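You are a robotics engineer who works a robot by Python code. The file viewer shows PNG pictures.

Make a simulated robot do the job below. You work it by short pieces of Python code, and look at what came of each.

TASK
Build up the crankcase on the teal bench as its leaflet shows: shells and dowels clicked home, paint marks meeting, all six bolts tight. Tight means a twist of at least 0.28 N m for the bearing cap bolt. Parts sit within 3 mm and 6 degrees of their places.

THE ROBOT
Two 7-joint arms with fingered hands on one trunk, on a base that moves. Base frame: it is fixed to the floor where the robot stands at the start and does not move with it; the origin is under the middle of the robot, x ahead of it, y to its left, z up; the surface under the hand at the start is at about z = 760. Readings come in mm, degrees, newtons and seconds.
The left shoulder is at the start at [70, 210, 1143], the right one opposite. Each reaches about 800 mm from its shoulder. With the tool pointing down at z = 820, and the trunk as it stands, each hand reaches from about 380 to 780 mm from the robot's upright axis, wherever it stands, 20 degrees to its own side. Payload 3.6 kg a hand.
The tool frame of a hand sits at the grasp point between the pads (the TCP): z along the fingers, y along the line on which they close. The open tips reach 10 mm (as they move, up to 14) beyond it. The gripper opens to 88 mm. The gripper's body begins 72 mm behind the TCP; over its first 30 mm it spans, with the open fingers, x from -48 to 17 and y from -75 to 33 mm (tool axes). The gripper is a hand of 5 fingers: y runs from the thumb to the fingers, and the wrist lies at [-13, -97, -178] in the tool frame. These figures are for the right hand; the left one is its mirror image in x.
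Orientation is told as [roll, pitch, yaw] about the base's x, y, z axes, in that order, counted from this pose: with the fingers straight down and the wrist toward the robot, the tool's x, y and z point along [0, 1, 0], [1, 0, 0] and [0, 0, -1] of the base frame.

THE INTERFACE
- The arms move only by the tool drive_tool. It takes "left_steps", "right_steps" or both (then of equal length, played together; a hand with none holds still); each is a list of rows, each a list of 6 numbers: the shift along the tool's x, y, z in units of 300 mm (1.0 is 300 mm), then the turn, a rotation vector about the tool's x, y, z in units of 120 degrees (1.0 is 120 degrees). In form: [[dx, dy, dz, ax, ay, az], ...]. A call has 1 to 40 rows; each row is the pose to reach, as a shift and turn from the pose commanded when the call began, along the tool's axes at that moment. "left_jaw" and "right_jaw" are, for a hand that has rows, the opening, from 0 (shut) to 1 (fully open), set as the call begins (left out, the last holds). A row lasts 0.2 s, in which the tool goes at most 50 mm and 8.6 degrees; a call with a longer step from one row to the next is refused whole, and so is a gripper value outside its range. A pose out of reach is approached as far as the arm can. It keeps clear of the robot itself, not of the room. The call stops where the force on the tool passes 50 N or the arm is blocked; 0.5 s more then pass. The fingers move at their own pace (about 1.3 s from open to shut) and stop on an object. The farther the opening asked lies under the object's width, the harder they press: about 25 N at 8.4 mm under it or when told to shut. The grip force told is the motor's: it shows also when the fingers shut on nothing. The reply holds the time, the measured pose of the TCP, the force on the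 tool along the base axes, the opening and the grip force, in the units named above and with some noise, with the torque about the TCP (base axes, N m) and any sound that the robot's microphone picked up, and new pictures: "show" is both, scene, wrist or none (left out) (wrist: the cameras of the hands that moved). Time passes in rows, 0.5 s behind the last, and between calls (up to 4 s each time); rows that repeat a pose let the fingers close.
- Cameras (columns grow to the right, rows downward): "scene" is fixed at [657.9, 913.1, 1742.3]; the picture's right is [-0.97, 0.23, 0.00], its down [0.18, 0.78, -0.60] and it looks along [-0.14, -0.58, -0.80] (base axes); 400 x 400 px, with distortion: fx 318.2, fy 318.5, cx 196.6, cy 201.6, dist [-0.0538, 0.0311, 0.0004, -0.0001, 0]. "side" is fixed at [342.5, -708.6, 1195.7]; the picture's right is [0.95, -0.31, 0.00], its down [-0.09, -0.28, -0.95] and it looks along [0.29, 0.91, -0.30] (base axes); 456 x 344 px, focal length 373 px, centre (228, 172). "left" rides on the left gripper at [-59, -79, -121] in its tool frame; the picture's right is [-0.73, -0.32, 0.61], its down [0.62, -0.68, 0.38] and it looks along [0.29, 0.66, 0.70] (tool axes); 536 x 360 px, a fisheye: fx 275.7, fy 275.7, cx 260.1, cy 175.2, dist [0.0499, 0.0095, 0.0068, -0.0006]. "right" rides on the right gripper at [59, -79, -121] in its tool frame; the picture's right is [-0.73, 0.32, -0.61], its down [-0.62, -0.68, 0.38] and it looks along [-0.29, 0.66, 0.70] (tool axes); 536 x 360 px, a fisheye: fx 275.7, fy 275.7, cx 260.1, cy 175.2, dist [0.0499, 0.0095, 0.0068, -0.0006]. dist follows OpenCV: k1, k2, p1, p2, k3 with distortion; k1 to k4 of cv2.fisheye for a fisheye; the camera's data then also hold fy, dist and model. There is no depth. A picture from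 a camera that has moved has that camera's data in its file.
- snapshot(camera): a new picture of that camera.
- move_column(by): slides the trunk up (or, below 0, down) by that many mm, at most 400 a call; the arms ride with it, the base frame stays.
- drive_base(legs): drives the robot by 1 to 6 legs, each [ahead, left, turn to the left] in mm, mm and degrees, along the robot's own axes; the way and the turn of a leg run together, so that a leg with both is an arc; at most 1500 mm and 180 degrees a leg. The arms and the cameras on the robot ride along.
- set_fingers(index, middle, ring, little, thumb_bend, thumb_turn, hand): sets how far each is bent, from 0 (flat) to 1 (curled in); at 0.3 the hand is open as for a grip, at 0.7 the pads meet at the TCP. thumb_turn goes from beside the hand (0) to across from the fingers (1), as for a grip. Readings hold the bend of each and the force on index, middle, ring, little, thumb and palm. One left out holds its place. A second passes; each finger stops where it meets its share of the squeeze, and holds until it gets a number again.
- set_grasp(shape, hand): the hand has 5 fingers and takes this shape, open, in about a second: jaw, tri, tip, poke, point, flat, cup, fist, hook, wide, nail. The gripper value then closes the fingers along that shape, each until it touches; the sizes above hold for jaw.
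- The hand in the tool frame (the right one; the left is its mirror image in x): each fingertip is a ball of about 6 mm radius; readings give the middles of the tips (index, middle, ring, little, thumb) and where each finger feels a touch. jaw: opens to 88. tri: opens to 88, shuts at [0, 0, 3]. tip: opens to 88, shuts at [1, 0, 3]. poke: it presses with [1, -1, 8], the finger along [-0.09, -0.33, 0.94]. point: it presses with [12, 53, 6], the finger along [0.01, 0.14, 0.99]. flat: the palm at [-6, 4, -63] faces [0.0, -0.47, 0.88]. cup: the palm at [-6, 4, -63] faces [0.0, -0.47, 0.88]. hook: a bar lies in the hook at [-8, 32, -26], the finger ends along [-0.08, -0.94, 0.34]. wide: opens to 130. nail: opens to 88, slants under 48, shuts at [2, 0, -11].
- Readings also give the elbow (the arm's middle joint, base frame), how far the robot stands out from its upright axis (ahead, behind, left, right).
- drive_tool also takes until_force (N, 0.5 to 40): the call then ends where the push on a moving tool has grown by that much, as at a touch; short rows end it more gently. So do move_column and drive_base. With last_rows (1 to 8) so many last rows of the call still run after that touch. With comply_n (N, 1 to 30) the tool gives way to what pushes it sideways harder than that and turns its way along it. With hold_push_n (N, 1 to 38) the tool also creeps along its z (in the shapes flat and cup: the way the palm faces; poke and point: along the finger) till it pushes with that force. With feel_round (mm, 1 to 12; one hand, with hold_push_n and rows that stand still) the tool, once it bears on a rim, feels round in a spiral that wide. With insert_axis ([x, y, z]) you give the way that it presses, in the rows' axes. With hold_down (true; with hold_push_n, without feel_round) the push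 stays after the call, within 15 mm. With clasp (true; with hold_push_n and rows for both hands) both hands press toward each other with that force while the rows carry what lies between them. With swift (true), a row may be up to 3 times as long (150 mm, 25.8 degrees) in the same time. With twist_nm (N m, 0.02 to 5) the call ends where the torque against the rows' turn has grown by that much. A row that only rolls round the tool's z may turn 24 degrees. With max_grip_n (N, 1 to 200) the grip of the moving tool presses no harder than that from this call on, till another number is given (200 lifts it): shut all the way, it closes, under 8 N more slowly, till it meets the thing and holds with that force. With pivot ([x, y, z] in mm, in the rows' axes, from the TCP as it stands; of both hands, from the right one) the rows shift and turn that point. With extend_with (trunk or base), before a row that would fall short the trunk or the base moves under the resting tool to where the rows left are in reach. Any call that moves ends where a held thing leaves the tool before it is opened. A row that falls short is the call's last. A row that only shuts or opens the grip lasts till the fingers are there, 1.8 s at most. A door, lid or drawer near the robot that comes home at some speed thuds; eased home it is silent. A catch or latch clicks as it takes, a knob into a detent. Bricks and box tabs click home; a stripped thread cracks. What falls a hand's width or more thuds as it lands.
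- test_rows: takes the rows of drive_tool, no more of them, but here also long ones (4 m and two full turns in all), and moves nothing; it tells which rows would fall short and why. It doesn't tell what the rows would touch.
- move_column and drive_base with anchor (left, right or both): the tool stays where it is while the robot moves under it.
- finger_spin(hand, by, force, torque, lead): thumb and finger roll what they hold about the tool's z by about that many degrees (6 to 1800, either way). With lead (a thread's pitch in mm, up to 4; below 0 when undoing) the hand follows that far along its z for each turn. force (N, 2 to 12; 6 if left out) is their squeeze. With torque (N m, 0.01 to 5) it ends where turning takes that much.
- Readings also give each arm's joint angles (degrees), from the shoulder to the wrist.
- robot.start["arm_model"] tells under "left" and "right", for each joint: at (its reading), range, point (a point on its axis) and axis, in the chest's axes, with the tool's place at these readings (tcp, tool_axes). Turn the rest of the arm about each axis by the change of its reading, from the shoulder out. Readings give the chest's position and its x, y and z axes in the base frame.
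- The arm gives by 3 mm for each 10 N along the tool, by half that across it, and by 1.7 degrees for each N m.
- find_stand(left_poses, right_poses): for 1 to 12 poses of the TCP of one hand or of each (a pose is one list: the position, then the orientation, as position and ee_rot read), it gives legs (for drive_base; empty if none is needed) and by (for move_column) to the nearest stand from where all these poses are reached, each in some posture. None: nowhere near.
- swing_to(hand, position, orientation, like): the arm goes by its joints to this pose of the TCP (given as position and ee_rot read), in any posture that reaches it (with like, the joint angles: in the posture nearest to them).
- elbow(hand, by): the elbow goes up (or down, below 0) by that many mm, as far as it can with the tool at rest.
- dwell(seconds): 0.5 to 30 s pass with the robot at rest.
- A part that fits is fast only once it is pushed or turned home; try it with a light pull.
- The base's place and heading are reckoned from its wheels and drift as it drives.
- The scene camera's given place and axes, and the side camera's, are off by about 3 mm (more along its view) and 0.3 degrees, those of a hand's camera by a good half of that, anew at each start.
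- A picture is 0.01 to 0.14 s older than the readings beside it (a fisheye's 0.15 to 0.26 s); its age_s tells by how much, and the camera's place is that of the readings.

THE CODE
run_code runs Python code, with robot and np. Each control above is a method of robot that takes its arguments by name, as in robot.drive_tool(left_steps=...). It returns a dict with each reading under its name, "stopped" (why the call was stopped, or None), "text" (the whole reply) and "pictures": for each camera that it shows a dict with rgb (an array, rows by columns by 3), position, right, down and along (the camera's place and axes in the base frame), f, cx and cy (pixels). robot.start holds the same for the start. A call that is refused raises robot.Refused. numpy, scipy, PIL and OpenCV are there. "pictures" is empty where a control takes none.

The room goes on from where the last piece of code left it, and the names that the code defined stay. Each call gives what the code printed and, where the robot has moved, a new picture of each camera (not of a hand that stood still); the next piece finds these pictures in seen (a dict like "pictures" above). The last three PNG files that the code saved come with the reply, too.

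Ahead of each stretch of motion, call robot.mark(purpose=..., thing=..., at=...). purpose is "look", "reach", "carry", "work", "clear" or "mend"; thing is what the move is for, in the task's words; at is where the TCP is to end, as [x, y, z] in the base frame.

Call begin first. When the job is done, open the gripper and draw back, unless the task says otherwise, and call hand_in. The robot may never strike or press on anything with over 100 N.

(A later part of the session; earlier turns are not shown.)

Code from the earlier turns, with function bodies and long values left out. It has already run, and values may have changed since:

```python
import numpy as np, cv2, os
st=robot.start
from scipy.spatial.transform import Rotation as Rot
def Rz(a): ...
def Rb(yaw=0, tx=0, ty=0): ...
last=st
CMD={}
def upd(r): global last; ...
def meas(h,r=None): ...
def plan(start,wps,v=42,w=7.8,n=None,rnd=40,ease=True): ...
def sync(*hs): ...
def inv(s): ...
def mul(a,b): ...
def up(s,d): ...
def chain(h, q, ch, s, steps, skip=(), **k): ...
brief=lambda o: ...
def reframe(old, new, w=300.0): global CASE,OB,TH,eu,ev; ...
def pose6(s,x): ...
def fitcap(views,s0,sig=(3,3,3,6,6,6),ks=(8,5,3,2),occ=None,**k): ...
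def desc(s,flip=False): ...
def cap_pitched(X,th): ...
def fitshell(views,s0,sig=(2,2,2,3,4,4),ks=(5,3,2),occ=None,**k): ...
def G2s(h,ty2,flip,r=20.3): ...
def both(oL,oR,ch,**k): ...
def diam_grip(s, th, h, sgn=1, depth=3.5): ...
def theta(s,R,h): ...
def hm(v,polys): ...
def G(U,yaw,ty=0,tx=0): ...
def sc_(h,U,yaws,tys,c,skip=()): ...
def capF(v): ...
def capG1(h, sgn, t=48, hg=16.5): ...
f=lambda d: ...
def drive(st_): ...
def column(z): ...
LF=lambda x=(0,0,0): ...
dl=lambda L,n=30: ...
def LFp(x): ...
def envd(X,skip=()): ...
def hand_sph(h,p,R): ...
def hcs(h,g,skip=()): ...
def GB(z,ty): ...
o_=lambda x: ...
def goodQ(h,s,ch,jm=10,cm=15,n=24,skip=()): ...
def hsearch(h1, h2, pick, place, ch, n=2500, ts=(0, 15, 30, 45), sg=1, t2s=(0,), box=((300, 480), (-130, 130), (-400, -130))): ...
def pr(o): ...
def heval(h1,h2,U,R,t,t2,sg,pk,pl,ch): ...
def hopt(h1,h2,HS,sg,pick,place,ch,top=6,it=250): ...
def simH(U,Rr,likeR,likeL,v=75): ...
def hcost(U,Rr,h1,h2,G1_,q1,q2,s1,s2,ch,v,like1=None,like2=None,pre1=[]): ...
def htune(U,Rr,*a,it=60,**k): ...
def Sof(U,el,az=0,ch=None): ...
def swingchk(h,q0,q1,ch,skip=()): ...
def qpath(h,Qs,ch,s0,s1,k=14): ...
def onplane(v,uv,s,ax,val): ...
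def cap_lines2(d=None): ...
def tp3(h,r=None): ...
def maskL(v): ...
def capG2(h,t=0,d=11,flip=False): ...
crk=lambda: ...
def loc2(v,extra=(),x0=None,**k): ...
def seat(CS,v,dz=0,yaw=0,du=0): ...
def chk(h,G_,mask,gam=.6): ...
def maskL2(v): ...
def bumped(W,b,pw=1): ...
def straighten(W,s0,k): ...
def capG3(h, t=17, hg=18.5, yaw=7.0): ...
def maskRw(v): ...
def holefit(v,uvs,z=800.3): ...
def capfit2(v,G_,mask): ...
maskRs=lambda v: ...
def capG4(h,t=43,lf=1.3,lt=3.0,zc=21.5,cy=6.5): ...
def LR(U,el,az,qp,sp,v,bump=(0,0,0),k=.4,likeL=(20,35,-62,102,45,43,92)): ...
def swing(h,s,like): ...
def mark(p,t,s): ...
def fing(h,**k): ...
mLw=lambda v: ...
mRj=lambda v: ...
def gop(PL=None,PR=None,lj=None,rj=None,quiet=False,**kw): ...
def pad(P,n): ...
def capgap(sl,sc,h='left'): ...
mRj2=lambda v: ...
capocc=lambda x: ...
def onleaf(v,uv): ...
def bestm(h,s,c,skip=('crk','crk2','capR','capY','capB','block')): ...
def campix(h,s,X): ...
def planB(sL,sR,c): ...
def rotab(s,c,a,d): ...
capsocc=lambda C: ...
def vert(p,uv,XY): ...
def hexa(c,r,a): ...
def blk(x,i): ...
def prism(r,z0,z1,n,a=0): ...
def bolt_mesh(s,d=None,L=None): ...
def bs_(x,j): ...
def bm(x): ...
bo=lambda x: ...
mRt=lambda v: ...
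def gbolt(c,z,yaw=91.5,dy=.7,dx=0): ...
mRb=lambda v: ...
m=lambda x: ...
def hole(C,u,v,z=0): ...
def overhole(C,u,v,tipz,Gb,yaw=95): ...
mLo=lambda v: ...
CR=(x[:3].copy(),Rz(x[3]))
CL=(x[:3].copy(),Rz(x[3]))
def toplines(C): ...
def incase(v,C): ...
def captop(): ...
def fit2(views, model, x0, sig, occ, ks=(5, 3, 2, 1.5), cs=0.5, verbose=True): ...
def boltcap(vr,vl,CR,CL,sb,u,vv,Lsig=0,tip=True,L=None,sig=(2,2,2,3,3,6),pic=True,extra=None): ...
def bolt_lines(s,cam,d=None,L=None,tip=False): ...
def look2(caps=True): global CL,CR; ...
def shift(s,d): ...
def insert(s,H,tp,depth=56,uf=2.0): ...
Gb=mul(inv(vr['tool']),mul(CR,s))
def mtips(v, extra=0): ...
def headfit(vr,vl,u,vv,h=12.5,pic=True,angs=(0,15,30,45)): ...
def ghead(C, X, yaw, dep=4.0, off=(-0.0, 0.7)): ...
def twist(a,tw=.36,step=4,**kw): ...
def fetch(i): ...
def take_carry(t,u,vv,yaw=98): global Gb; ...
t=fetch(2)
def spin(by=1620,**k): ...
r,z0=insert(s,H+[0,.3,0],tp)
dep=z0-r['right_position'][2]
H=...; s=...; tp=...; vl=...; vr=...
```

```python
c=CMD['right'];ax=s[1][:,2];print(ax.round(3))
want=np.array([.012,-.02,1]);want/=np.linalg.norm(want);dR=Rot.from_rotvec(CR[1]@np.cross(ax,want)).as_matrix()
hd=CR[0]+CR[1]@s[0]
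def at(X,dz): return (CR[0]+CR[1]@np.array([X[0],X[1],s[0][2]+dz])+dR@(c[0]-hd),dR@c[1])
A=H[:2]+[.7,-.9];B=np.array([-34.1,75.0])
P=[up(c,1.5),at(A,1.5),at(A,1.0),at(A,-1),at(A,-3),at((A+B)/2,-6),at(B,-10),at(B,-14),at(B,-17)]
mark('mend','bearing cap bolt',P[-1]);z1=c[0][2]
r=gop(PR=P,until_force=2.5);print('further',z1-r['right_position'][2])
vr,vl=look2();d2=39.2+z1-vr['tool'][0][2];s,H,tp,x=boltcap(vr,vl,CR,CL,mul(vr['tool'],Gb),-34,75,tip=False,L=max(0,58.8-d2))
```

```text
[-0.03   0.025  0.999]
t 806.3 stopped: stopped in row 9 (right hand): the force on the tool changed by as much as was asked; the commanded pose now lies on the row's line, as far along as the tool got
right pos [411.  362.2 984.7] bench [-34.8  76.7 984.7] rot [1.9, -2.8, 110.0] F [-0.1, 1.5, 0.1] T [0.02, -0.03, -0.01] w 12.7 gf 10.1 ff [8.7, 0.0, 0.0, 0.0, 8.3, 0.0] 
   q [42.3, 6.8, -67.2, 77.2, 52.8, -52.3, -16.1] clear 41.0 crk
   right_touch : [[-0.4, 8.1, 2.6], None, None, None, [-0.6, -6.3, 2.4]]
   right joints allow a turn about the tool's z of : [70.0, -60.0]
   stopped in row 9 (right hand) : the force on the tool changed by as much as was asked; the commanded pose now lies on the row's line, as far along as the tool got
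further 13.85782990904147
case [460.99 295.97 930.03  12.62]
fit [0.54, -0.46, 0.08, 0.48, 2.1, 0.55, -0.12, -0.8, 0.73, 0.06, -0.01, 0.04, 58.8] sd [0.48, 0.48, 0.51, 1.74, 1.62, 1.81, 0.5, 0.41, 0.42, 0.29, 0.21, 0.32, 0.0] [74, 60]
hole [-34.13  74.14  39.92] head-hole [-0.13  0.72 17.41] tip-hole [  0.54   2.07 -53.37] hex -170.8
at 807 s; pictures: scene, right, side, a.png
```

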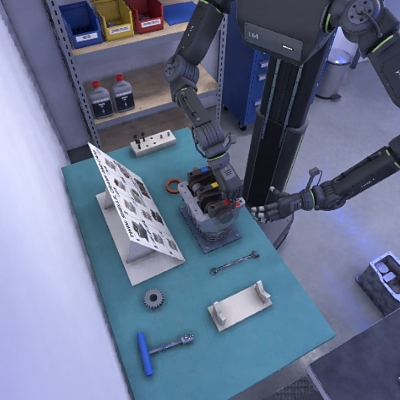

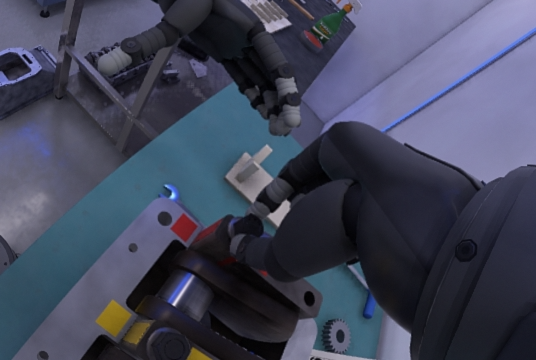

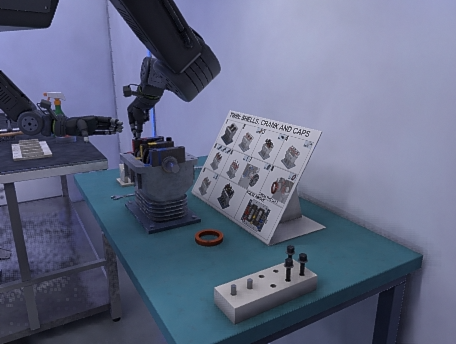

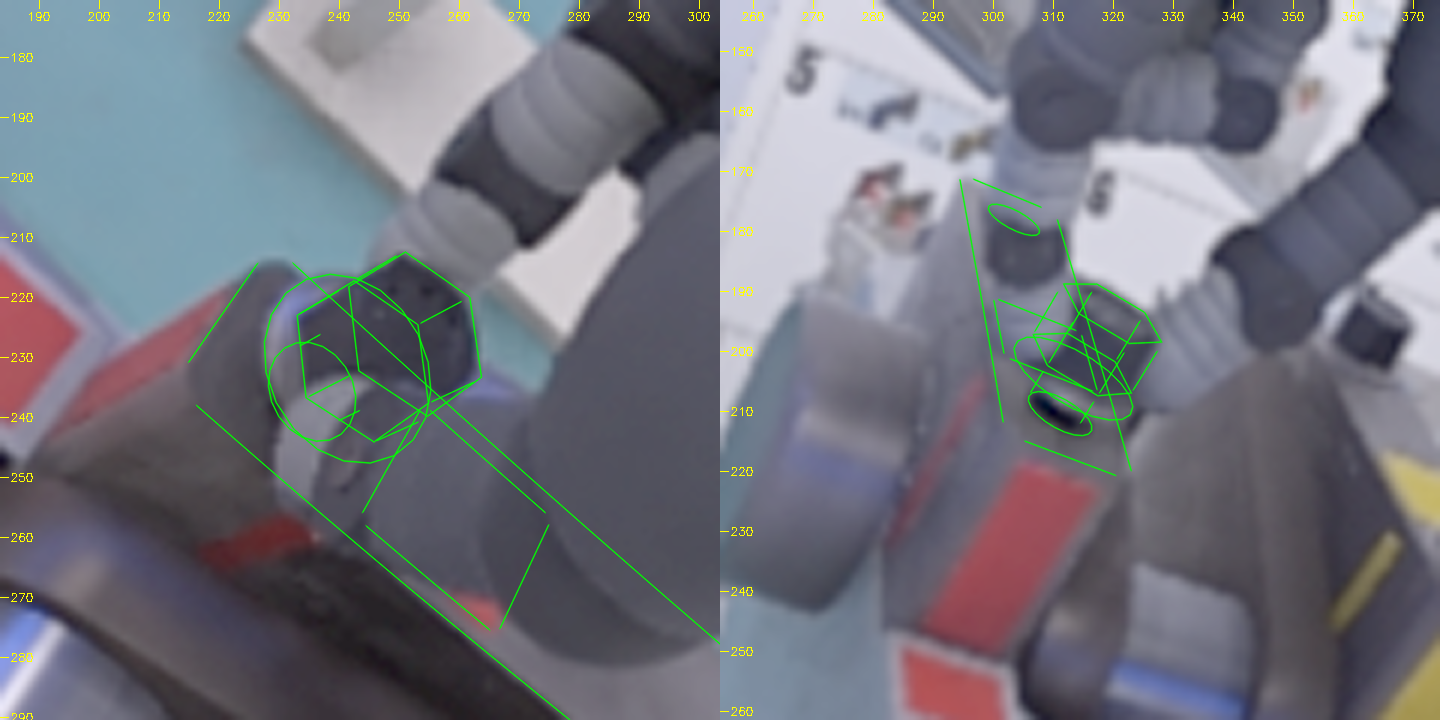

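```python
c=CMD['right'];hd=CR[0]+CR[1]@(s[0]-[0,0,4]);Rn=Rb(98);g=(hd+Rn@c[1].T@(c[0]-hd),Rn)
gop(PR=plan(c,[g],n=2),quiet=True)
spin()
vr,vl=look2();s,H,tp,x=headfit(vr,vl,-34,75);print('head in tool',mul(inv(vr['tool']),mul(CR,s))[0].round(1))
```

```text
spin 86 s None {'right_mean force': [2.54, -0.39, 0.69], 'right_touch': [[0.0, 18.5, 9.7], None, None, None, None], 'fingers rolled': 1402.0, 'strokes': 30} moved [ 0.9 -3.3 -4.9] [-0.1, -0.1, 60.1] [1.5, 0.0, 0.1, 0.1, 0.0, 0.0]
case [460.21 295.88 930.48  12.69]
fit [0.29, -0.18, -0.64, -0.03, -0.0, 1.25, -0.13, -0.63, 0.39, 0.02, 0.03, 0.25, 58.8] sd [0.44, 0.42, 0.5, 0.29, 0.3, 1.57, 0.57, 0.42, 0.51, 0.29, 0.25, 0.47, 0.0] [88, 105]
hole [-34.11  74.2   39.61] head-hole [-1.000e-02  8.200e-01  1.147e+01] tip-hole [ 2.000e-02  7.900e-01 -5.933e+01] hex 35.0
head in tool [ 2.7  1.7 -1.7]
at 895 s; pictures: scene, right, side, a.png
```

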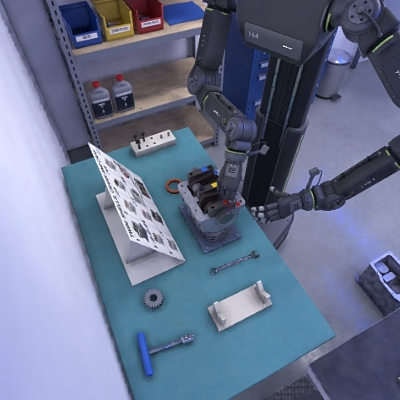

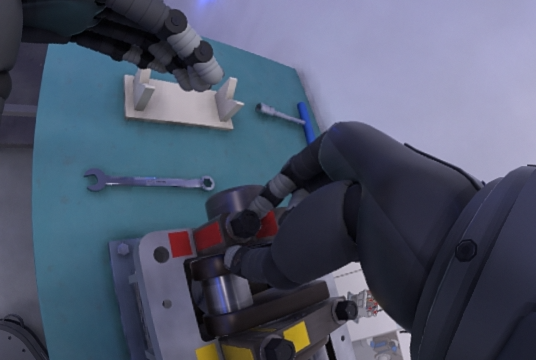

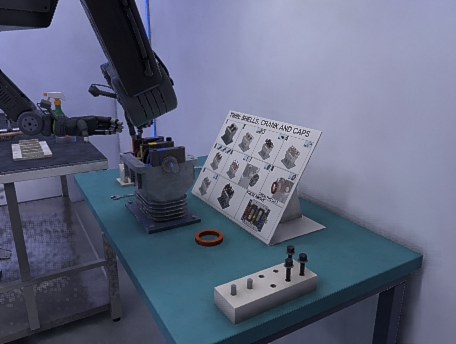

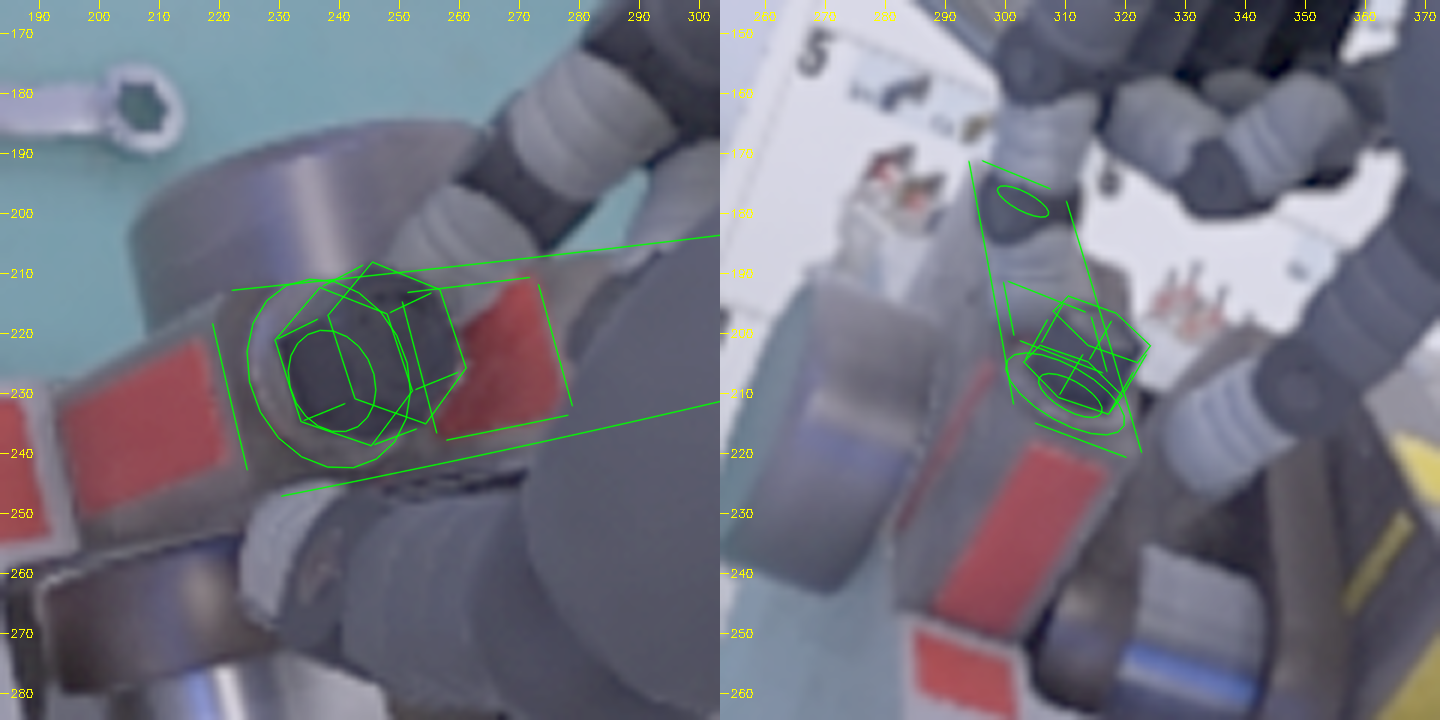

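```python
def insert(s,H,tp,u,vv,depth=56,uf=2.2):
    c=CMD['right'];ax=s[1][:,2];B=np.array([u-.1,vv+.1]);Hc=H[:2]+[0,.45]
    e=np.clip(B-Hc,-.6,.6);want=np.r_[-e/40,1];want/=np.linalg.norm(want);w=CR[1]@np.cross(ax,want);hd=CR[0]+CR[1]@s[0]
    def at(X,z,k):  # head top over X, tip z under the cap's top; k: share of the lean's correction
        dR=Rot.from_rotvec(k*w).as_matrix();return (CR[0]+CR[1]@np.array([X[0],X[1],H[2]+70.8-z])+dR@(c[0]-hd),dR@c[1])
    T=H[:2]+[0,.25];h0=tp[2]-H[2];top=lambda z:T+want[:2]*(70.8-z)
    P=[at(top(0),-max(2.5,h0-3),1),at(top(0),-1.2,1),at(top(0),1.5,1),at(top(0),4.5,1)]
    for z in (9,14,19,24,29,33.5,37,40,43): P.append(at(top(z*.9),z,1))
    for z,k in ((47,.7),(51,.35),(54,0),(depth+1,0)): P.append(at(B*(1-k)+k*top(40),z,k))
    z0=c[0][2]-h0;r=gop(PR=P,until_force=uf);dep=z0-r['right_position'][2];print('depth',round(dep,1));return r,dep
def finish(s,H,tp,u,vv):
    r,dep=insert(s,H,tp,u,vv)
    if dep>50:
        spin(1440)
        vr,vl=look2();s,H,tp,x=headfit(vr,vl,u,vv);print('head in tool',mul(inv(vr['tool']),mul(CR,s))[0].round(1))
    else:
        vr,vl=look2();s,H,tp,x=boltcap(vr,vl,CR,CL,mul(vr['tool'],Gb),u,vv,tip=dep<3,L=None if dep<3 else 58.8-dep)
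    return s,H,tp,dep
t=fetch(3)
s,H,tp=take_carry(t,34,75)
```

```text
{'q': [1, 57, -35, 62, 119, -50, -110], 'jm': 3.0, 'c': 64.0, 'hc': 92.0, 'err': 0.7, 'n': 18.0}
t 900.0 stopped: None
right pos [ 636.3 -161.4  834.4] bench [  72.9 -483.   834.4] rot [0.0, 0.2, 104.3] F [0.0, 0.4, 0.8] T [0.0, 0.0, 0.02] w 23.7 gf 0.0 ff [0.0, 0.0, 0.0, 0.0, 0.0, 0.0] 
   q [3.5, 59.5, -42.3, 63.0, 124.9, -46.8, -111.4] clear 11.0 block
   right joints allow a turn about the tool's z of : [90.0, -110.0]
fit [-0.26  0.83  0.18 -0.   -0.04 -1.59] sd [0.29 0.39 0.61 0.45 0.41 1.36] [(73, 0.26)]
head in tool [ 1.7 -0.3 -0.7]
grip [9.6, 0.0, 0.0, 0.0, 9.4, 0.0] [[1.8, 7.1, 4.2], None, None, None, [0.2, -6.7, 2.3]]
{'q': [50, 4, -59, 71, 57, -62, -23], 'jm': 13.0, 'c': 124.0, 'hc': 107.0, 'err': 0.5, 'n': 21.0} 140
t 907.7 stopped: None
right pos [ 478.2  379.8 1046.5] bench [  34.6   79.5 1046.5] rot [0.1, -0.1, 110.0] F [-0.4, 0.0, -0.6] T [0.02, 0.02, -0.01] w 9.3 gf 9.9 ff [9.4, 0.0, 0.0, 0.0, 9.5, 0.0] 
   q [52.0, 6.3, -63.2, 72.1, 59.9, -60.2, -21.1] clear 103.0 capR
   right_touch : [[1.2, 7.3, 2.8], None, None, None, [1.5, -7.1, 1.9]]
   right joints allow a turn about the tool's z of : [120.0, -50.0]
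case [461.26 296.13 930.14  12.72]
fit [0.96, -0.15, -0.1, 1.24, 0.74, 0.72, -0.16, -0.52, 0.81, 0.06, 0.0, 0.06, 58.8] sd [0.45, 0.43, 0.43, 0.37, 0.31, 1.89, 0.45, 0.39, 0.43, 0.29, 0.2, 0.22, 0.0] [175, 165]
hole [33.84 74.48 40.01] head-hole [-0.93  1.98 76.87] tip-hole [ 0.32 -0.85  6.14] hex -171.8
[ 1.5 -1.5 -1.1]
at 908 s; pictures: scene, right, side, b.png, a.png
```

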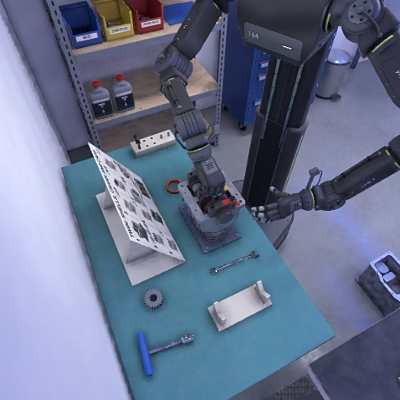

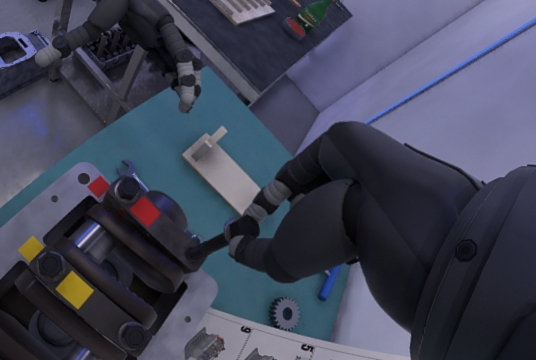

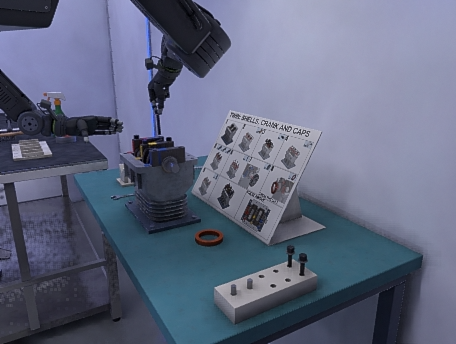

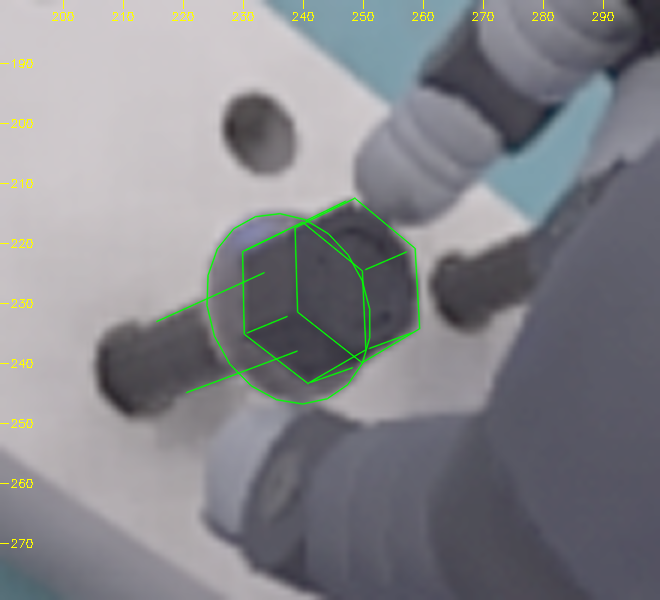

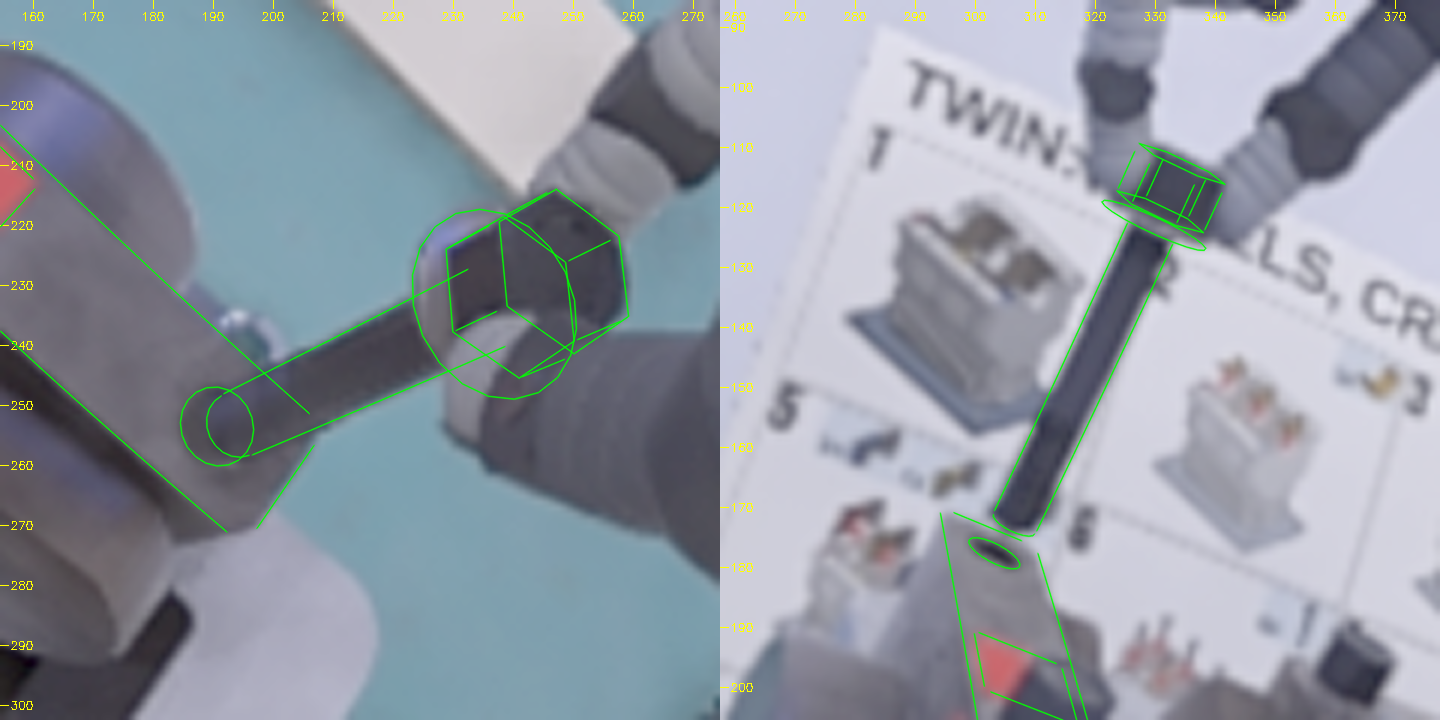

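```python
s,H,tp,dep=finish(s,H,tp,34,75)
```

```text
t 912.2 stopped: stopped in row 17 (right hand): the force on the tool changed by as much as was asked; the commanded pose now lies on the row's line, as far along as the tool got
right pos [479.1 378.2 986.5] bench [ 35.2  77.8 986.5] rot [0.2, -0.1, 110.1] F [-0.9, 0.5, -1.4] T [0.02, 0.01, 0.02] w 8.9 gf 10.2 ff [10.2, 0.0, 0.1, 0.0, 9.3, 0.0] 
   q [48.0, 4.0, -63.9, 63.1, 60.2, -53.5, -28.4] clear 44.0 capR
   right_touch : [[0.7, 7.2, 3.6], None, None, None, [1.7, -7.4, 1.8]]
   right joints allow a turn about the tool's z of : [80.0, -30.0]
   stopped in row 17 (right hand) : the force on the tool changed by as much as was asked; the commanded pose now lies on the row's line, as far along as the tool got
depth 53.3
spin 76 s the grip shut on nothing {'right_mean force': [2.27, 0.27, 0.38], 'fingers rolled': 1328.0, 'strokes': 29} moved [ 7.  -4.7 -6.5] [0.1, 0.4, 55.3] [0.0, 0.0, 0.1, 0.0, 0.1, 0.0]
case [458.81 294.8  930.6   12.14]
fit [0.02, -0.13, -0.16, -0.03, 0.0, 0.8, 0.22, 0.03, 0.69, -0.02, -0.08, 0.81, 58.8] sd [0.47, 0.43, 0.55, 0.3, 0.3, 1.72, 0.44, 0.38, 0.44, 0.29, 0.23, 0.18, 0.0] [134, 108]
hole [34.16 75.53 39.94] head-hole [-0.73  0.32 11.56] tip-hole [ -0.71   0.29 -59.24] hex 37.0
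head in tool [10.6 -4.4 -1.4]
at 989 s; pictures: scene, right, side, a.png
```

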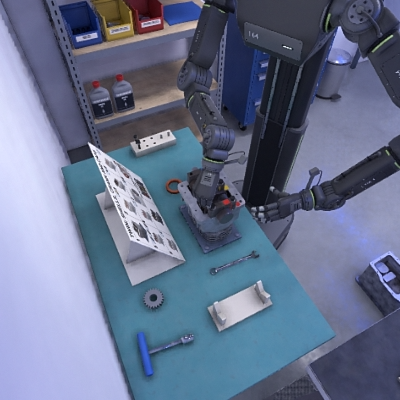

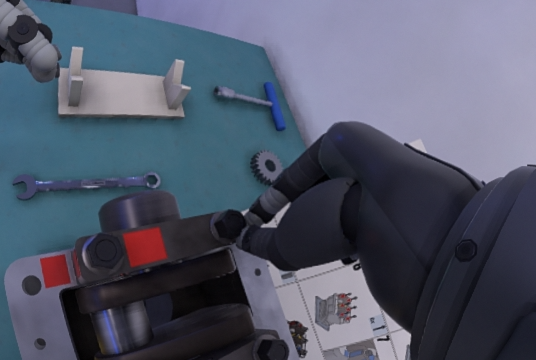

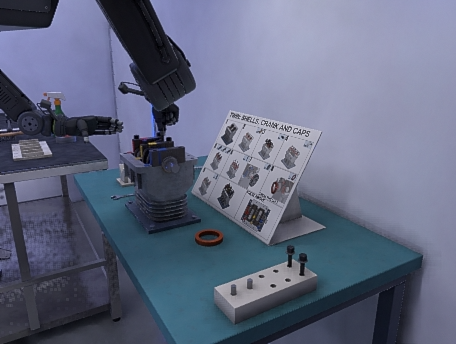

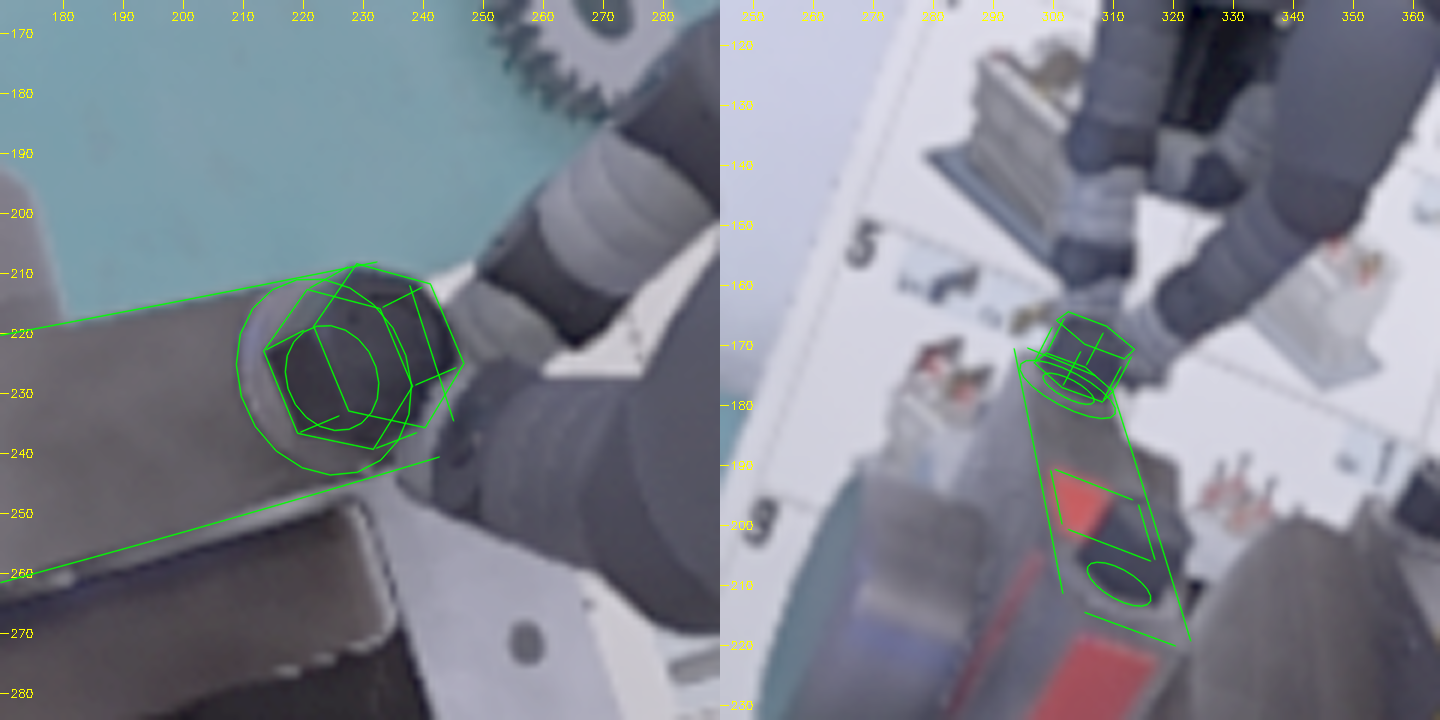

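```python
CR=(np.array([461.,296.2,930.2]),Rz(12.7))
t=fetch(4)
s,H,tp=take_carry(t,-34,-75)
```

```text
{'q': [11, 53, -40, 57, 115, -51, -106], 'jm': 8.0, 'c': 83.0, 'hc': 91.0, 'err': 0.6, 'n': 18.0}
t 994.1 stopped: None
right pos [ 660.4 -119.7  835.4] bench [ 105.4 -447.4  835.4] rot [-0.2, -0.1, 104.1] F [0.4, 0.1, 0.0] T [-0.01, 0.01, 0.01] w 22.6 gf 0.1 ff [0.1, 0.1, 0.1, 0.0, 0.1, 0.0] 
   q [11.1, 53.9, -42.9, 58.3, 117.7, -49.3, -106.1] clear 10.0 block
   right joints allow a turn about the tool's z of : [40.0, -100.0]
fit [-0.04  1.01  0.07  0.14  0.05 -1.67] sd [0.31 0.4  0.62 0.45 0.41 1.4 ] [(67, 0.27)]
head in tool [-0.8  0.3 -0.9]
grip [9.7, 0.1, 0.0, 0.0, 9.7, 0.0] [[-0.2, 6.7, 3.3], None, None, None, [0.4, -6.6, 2.7]]
{'q': [35, 31, -59, 113, 53, -65, -10], 'jm': 13.0, 'c': 154.0, 'hc': 107.0, 'err': 0.5, 'n': 18.0} 207
t 1001.0 stopped: None
right pos [ 444.1  221.1 1044.5] bench [ -32.7  -68.2 1044.5] rot [-0.1, -0.1, 110.1] F [0.3, -0.6, -0.1] T [0.0, -0.01, -0.02] w 6.6 gf 9.8 ff [9.5, 0.0, 0.0, 0.1, 9.5, 0.1] 
   q [34.6, 31.5, -58.6, 113.9, 52.2, -65.9, -9.4] clear 101.0 capB
   right_touch : [[0.9, 6.7, 4.3], None, None, None, [1.2, -7.4, 3.0]]
   right joints allow a turn about the tool's z of : [40.0, -170.0]
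case [460.94 295.71 929.84  12.81]
fit [0.31, 0.15, 0.45, 0.7, -0.46, 0.37, -0.02, -0.35, 0.99, -0.05, -0.1, -0.31, 58.8] sd [0.4, 0.5, 0.43, 0.38, 0.26, 1.94, 0.44, 0.43, 0.42, 0.28, 0.18, 0.24, 0.0] [176, 177]
hole [-34.08 -75.13  40.13] head-hole [ 0.53  2.82 76.94] tip-hole [0.32 0.55 6.17] hex -172.3
[ 0.8 -1.7 -1.6]
at 1001 s; pictures: scene, right, side, b.png, a.png
```

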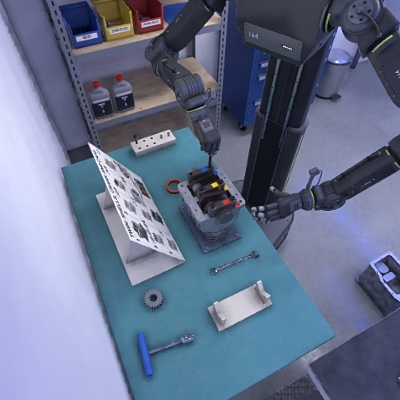

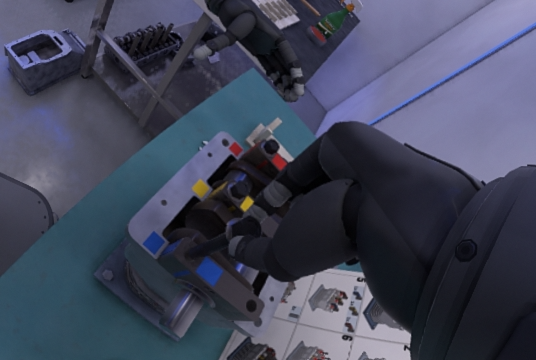

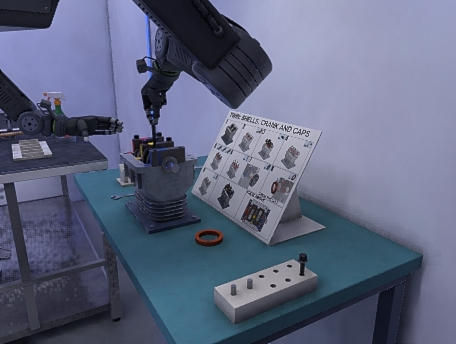

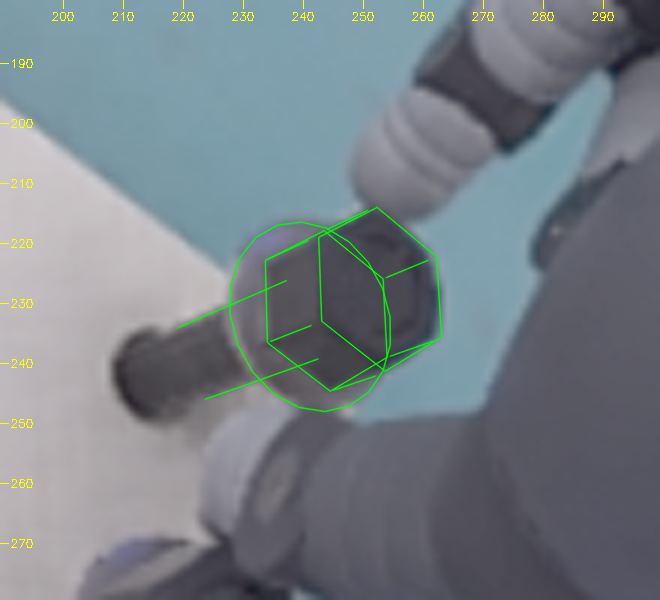

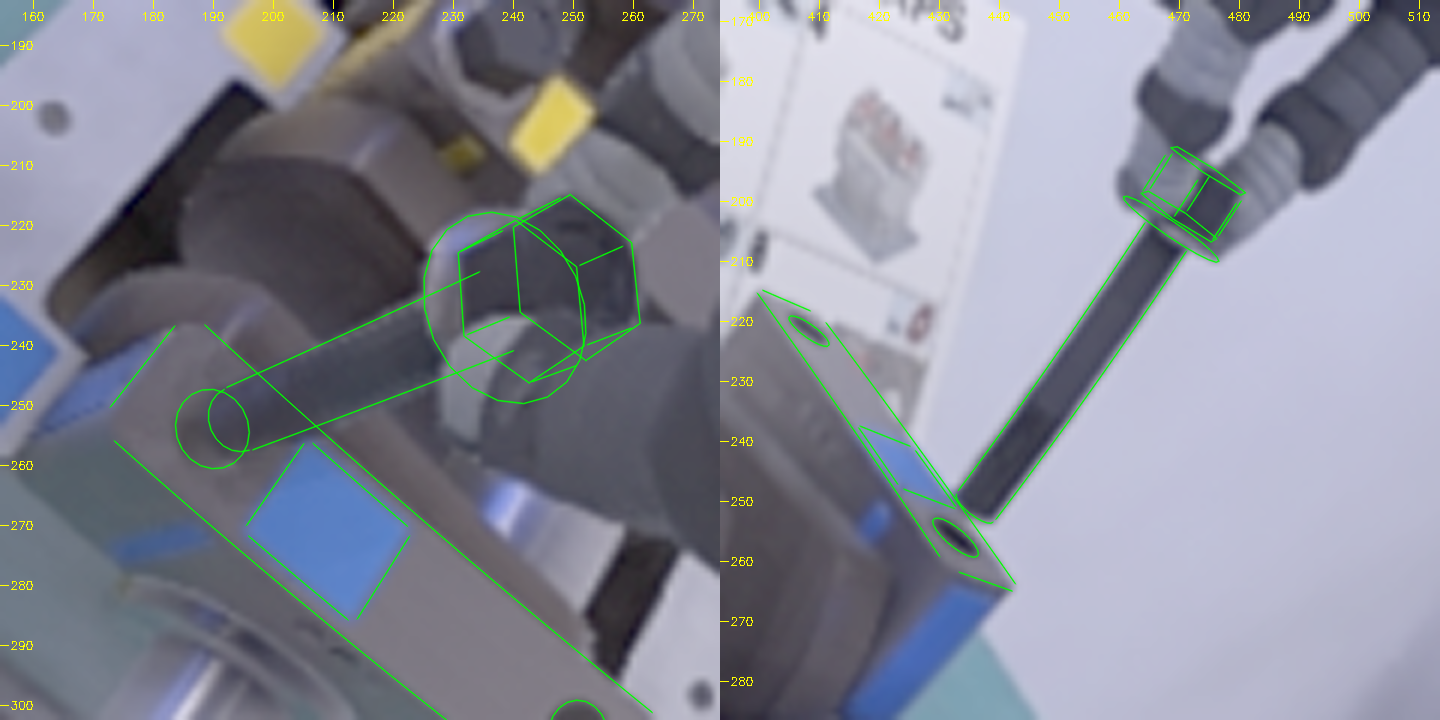

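```python
r,dep=insert(s,H,tp,-34,-75)
if dep>50:
    spin(1200)
    vr,vl=look2();s,H,tp,x=headfit(vr,vl,-34,-75);print('head in tool',mul(inv(vr['tool']),mul(CR,s))[0].round(1))
```

```text
t 1005.6 stopped: stopped in row 17 (right hand): the force on the tool changed by as much as was asked; the commanded pose now lies on the row's line, as far along as the tool got
right pos [444.4 218.8 984.9] bench [-32.9 -70.5 984.9] rot [-0.1, -0.2, 110.1] F [0.2, -0.5, -0.1] T [0.01, 0.02, 0.0] w 7.0 gf 10.7 ff [9.8, 0.1, 0.0, 0.1, 9.5, 0.0] 
   q [30.2, 30.8, -61.0, 106.5, 49.8, -57.9, -14.9] clear 43.0 capB
   right_touch : [[2.0, 7.1, 4.1], None, None, None, [1.0, -8.3, 3.2]]
   right joints allow a turn about the tool's z of : [70.0, -170.0]
   stopped in row 17 (right hand) : the force on the tool changed by as much as was asked; the commanded pose now lies on the row's line, as far along as the tool got
depth 54.2
spin 53 s None {'fingers rolled': 1206.0, 'strokes': 27} moved [-0.6 -0.6 -3.8] [-0.1, -0.2, 110.1] [0.2, 0.1, 0.0, 0.1, 0.1, 0.1]
case [460.69 296.85 930.45  12.73]
fit [-0.22, 0.05, -0.23, 0.0, -0.0, 0.53, 0.27, -0.32, 0.83, 0.0, -0.05, -0.25, 58.8] sd [0.39, 0.43, 0.45, 0.3, 0.3, 1.65, 0.45, 0.45, 0.4, 0.29, 0.22, 0.37, 0.0] [85, 93]
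hole [-33.77 -75.17  40.  ] head-hole [-0.81 -0.32 11.88] tip-hole [ -0.81  -0.32 -58.92] hex 43.2
head in tool [ 1.8 -1.9 -1.2]
at 1060 s; pictures: scene, right, side, a.png
```

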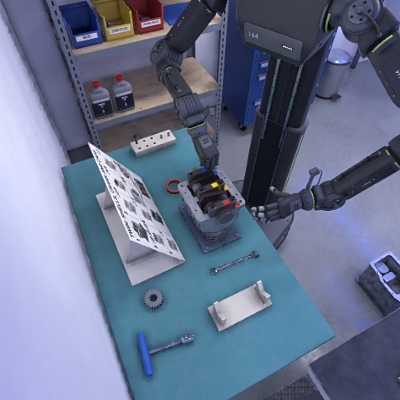

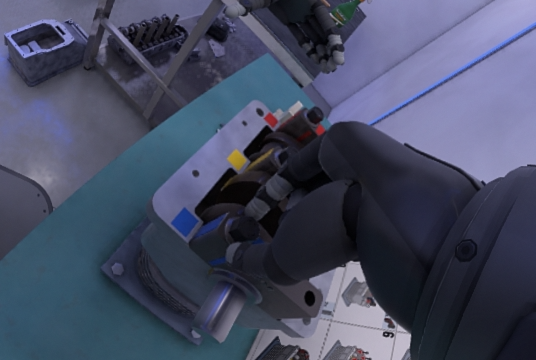

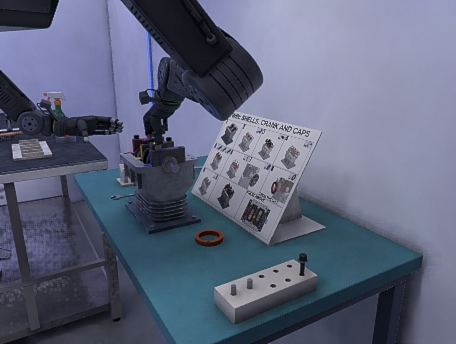

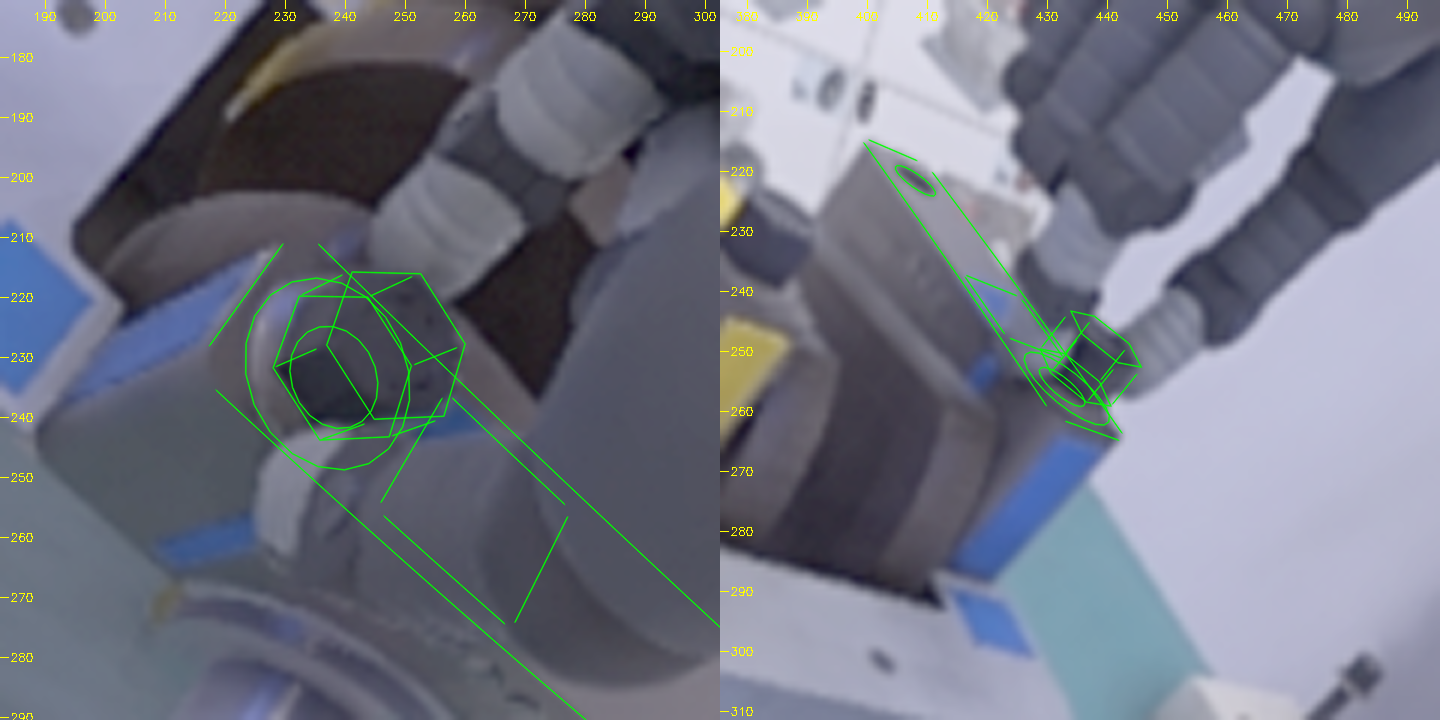

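```python
spin(66)
vr,vl=look2();s,H,tp,x=headfit(vr,vl,-34,-75);print('head in tool',mul(inv(vr['tool']),mul(CR,s))[0].round(1))
```

```text
spin 9 s None {'right_mean force': [1.14, 0.23, 0.0], 'fingers rolled': 69.0, 'strokes': 3} moved [0.  0.  0.1] [-0.1, -0.2, 110.1] [0.1, 0.0, 0.0, 0.1, 0.1, 0.1]
case [460.71 296.84 930.49  12.73]
fit [0.0, 0.09, -0.35, -0.02, -0.01, 0.57, 0.14, -0.29, 1.03, 0.01, 0.12, -0.47, 58.8] sd [0.38, 0.42, 0.44, 0.29, 0.3, 1.5, 0.45, 0.44, 0.4, 0.29, 0.22, 0.33, 0.0] [88, 104]
hole [-33.78 -75.02  40.3 ] head-hole [-0.6  -0.31 11.37] tip-hole [ -0.57  -0.32 -59.43] hex 41.3
head in tool [ 1.6 -1.7 -1. ]
at 1069 s; pictures: scene, right, side, a.png
```

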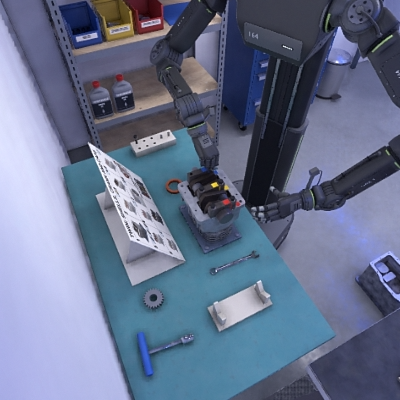

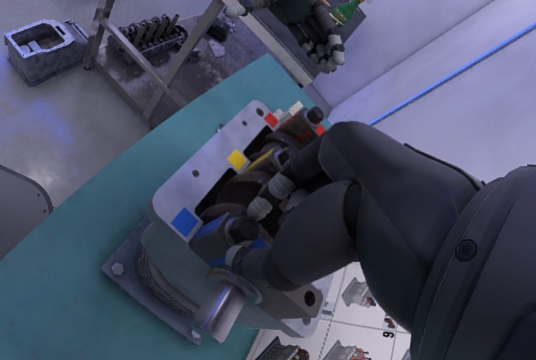

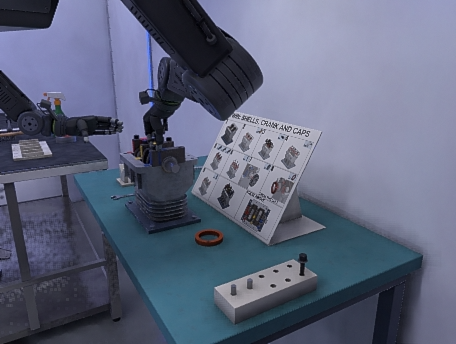

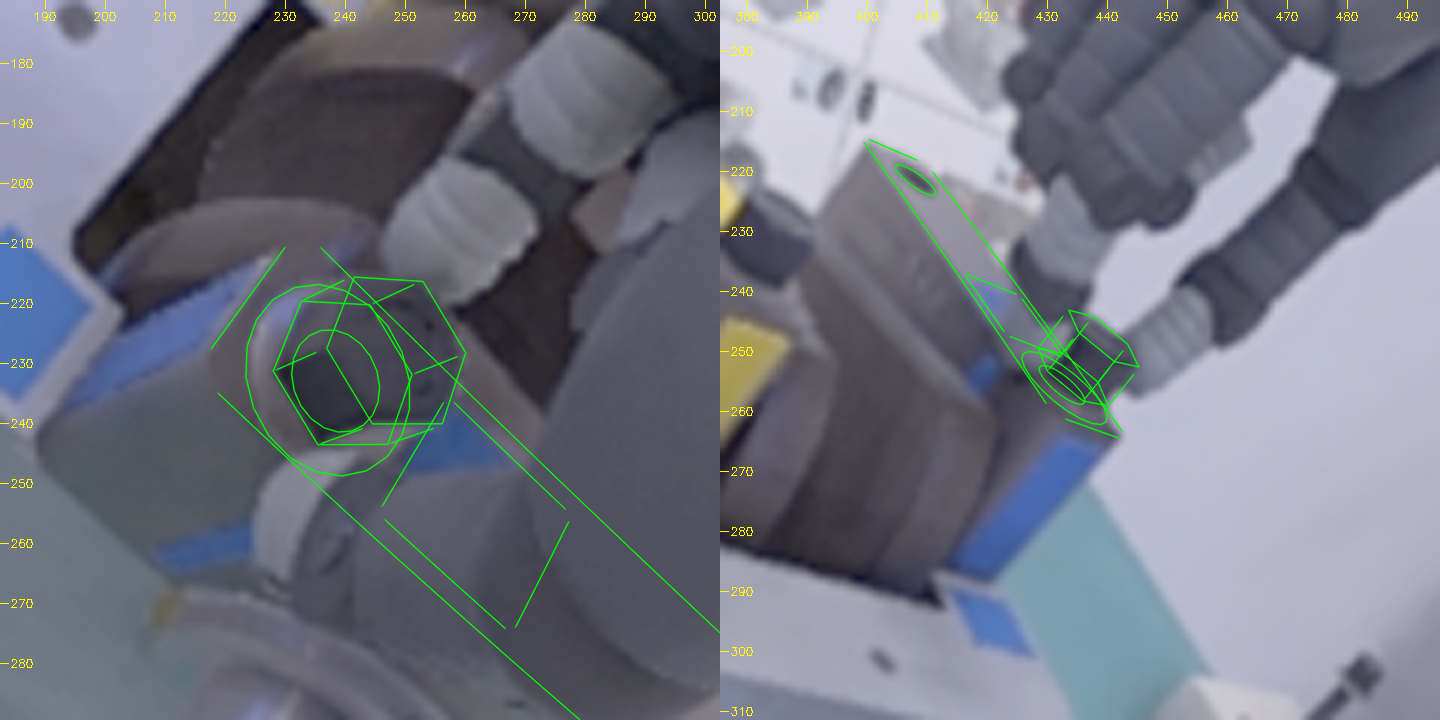

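```python
t=fetch(5)
s,H,tp=take_carry(t,34,-75)
```

```text
{'q': [11, 54, -41, 51, 120, -54, -112], 'jm': 19.0, 'c': 153.0, 'hc': 93.0, 'err': 0.7, 'n': 15.0}
t 1073.8 stopped: None
right pos [ 671.2 -155.2  835.6] bench [ 108.4 -484.4  835.6] rot [0.3, 0.2, 104.2] F [0.7, 0.0, -0.6] T [-0.02, -0.02, 0.01] w 24.5 gf 0.1 ff [0.0, 0.1, 0.1, 0.0, 0.0, 0.1] 
   q [9.8, 53.7, -38.0, 52.3, 117.9, -55.2, -111.2] clear 11.0 block
   right joints allow a turn about the tool's z of : [50.0, -50.0]
fit [-0.72  0.78  0.05 -0.06 -0.1  -1.35] sd [0.28 0.39 0.62 0.45 0.4  1.46] [(66, 0.22)]
head in tool [ 1.5  1.2 -0.4]
grip [8.7, 0.0, 0.1, 0.0, 8.7, 0.0] [[1.6, 6.4, 3.1], None, None, None, [0.1, -7.3, 1.6]]
{'q': [39, 30, -55, 101, 62, -65, -21], 'jm': 14.0, 'c': 183.0, 'hc': 108.0, 'err': 0.6, 'n': 18.0} 233
t 1080.9 stopped: None
right pos [ 509.4  234.8 1044.8] bench [  34.   -68.8 1044.8] rot [0.1, 0.3, 110.1] F [-0.7, 0.4, -0.8] T [0.0, -0.02, -0.02] w 10.9 gf 9.8 ff [8.7, 0.0, 0.0, 0.0, 8.6, 0.1] 
   q [39.6, 31.2, -55.8, 102.3, 61.7, -64.8, -20.2] clear 101.0 capB
   right_touch : [[0.9, 6.9, 3.2], None, None, None, [1.6, -6.5, 1.7]]
   right joints allow a turn about the tool's z of : [50.0, -110.0]
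case [461.19 295.99 930.32  12.78]
fit [-0.15, -0.56, -0.68, -1.1, 0.28, -0.39, 0.09, -0.2, 0.88, -0.04, 0.06, -0.17, 58.8] sd [0.43, 0.48, 0.44, 0.39, 0.27, 2.02, 0.43, 0.42, 0.42, 0.28, 0.21, 0.27, 0.0] [170, 183]
hole [ 34.13 -75.28  40.05] head-hole [-0.95  3.51 75.51] tip-hole [-0.61  3.14  4.72] hex -172.9
[ 0.4 -1.1 -0.5]
at 1081 s; pictures: scene, right, side, b.png, a.png
```

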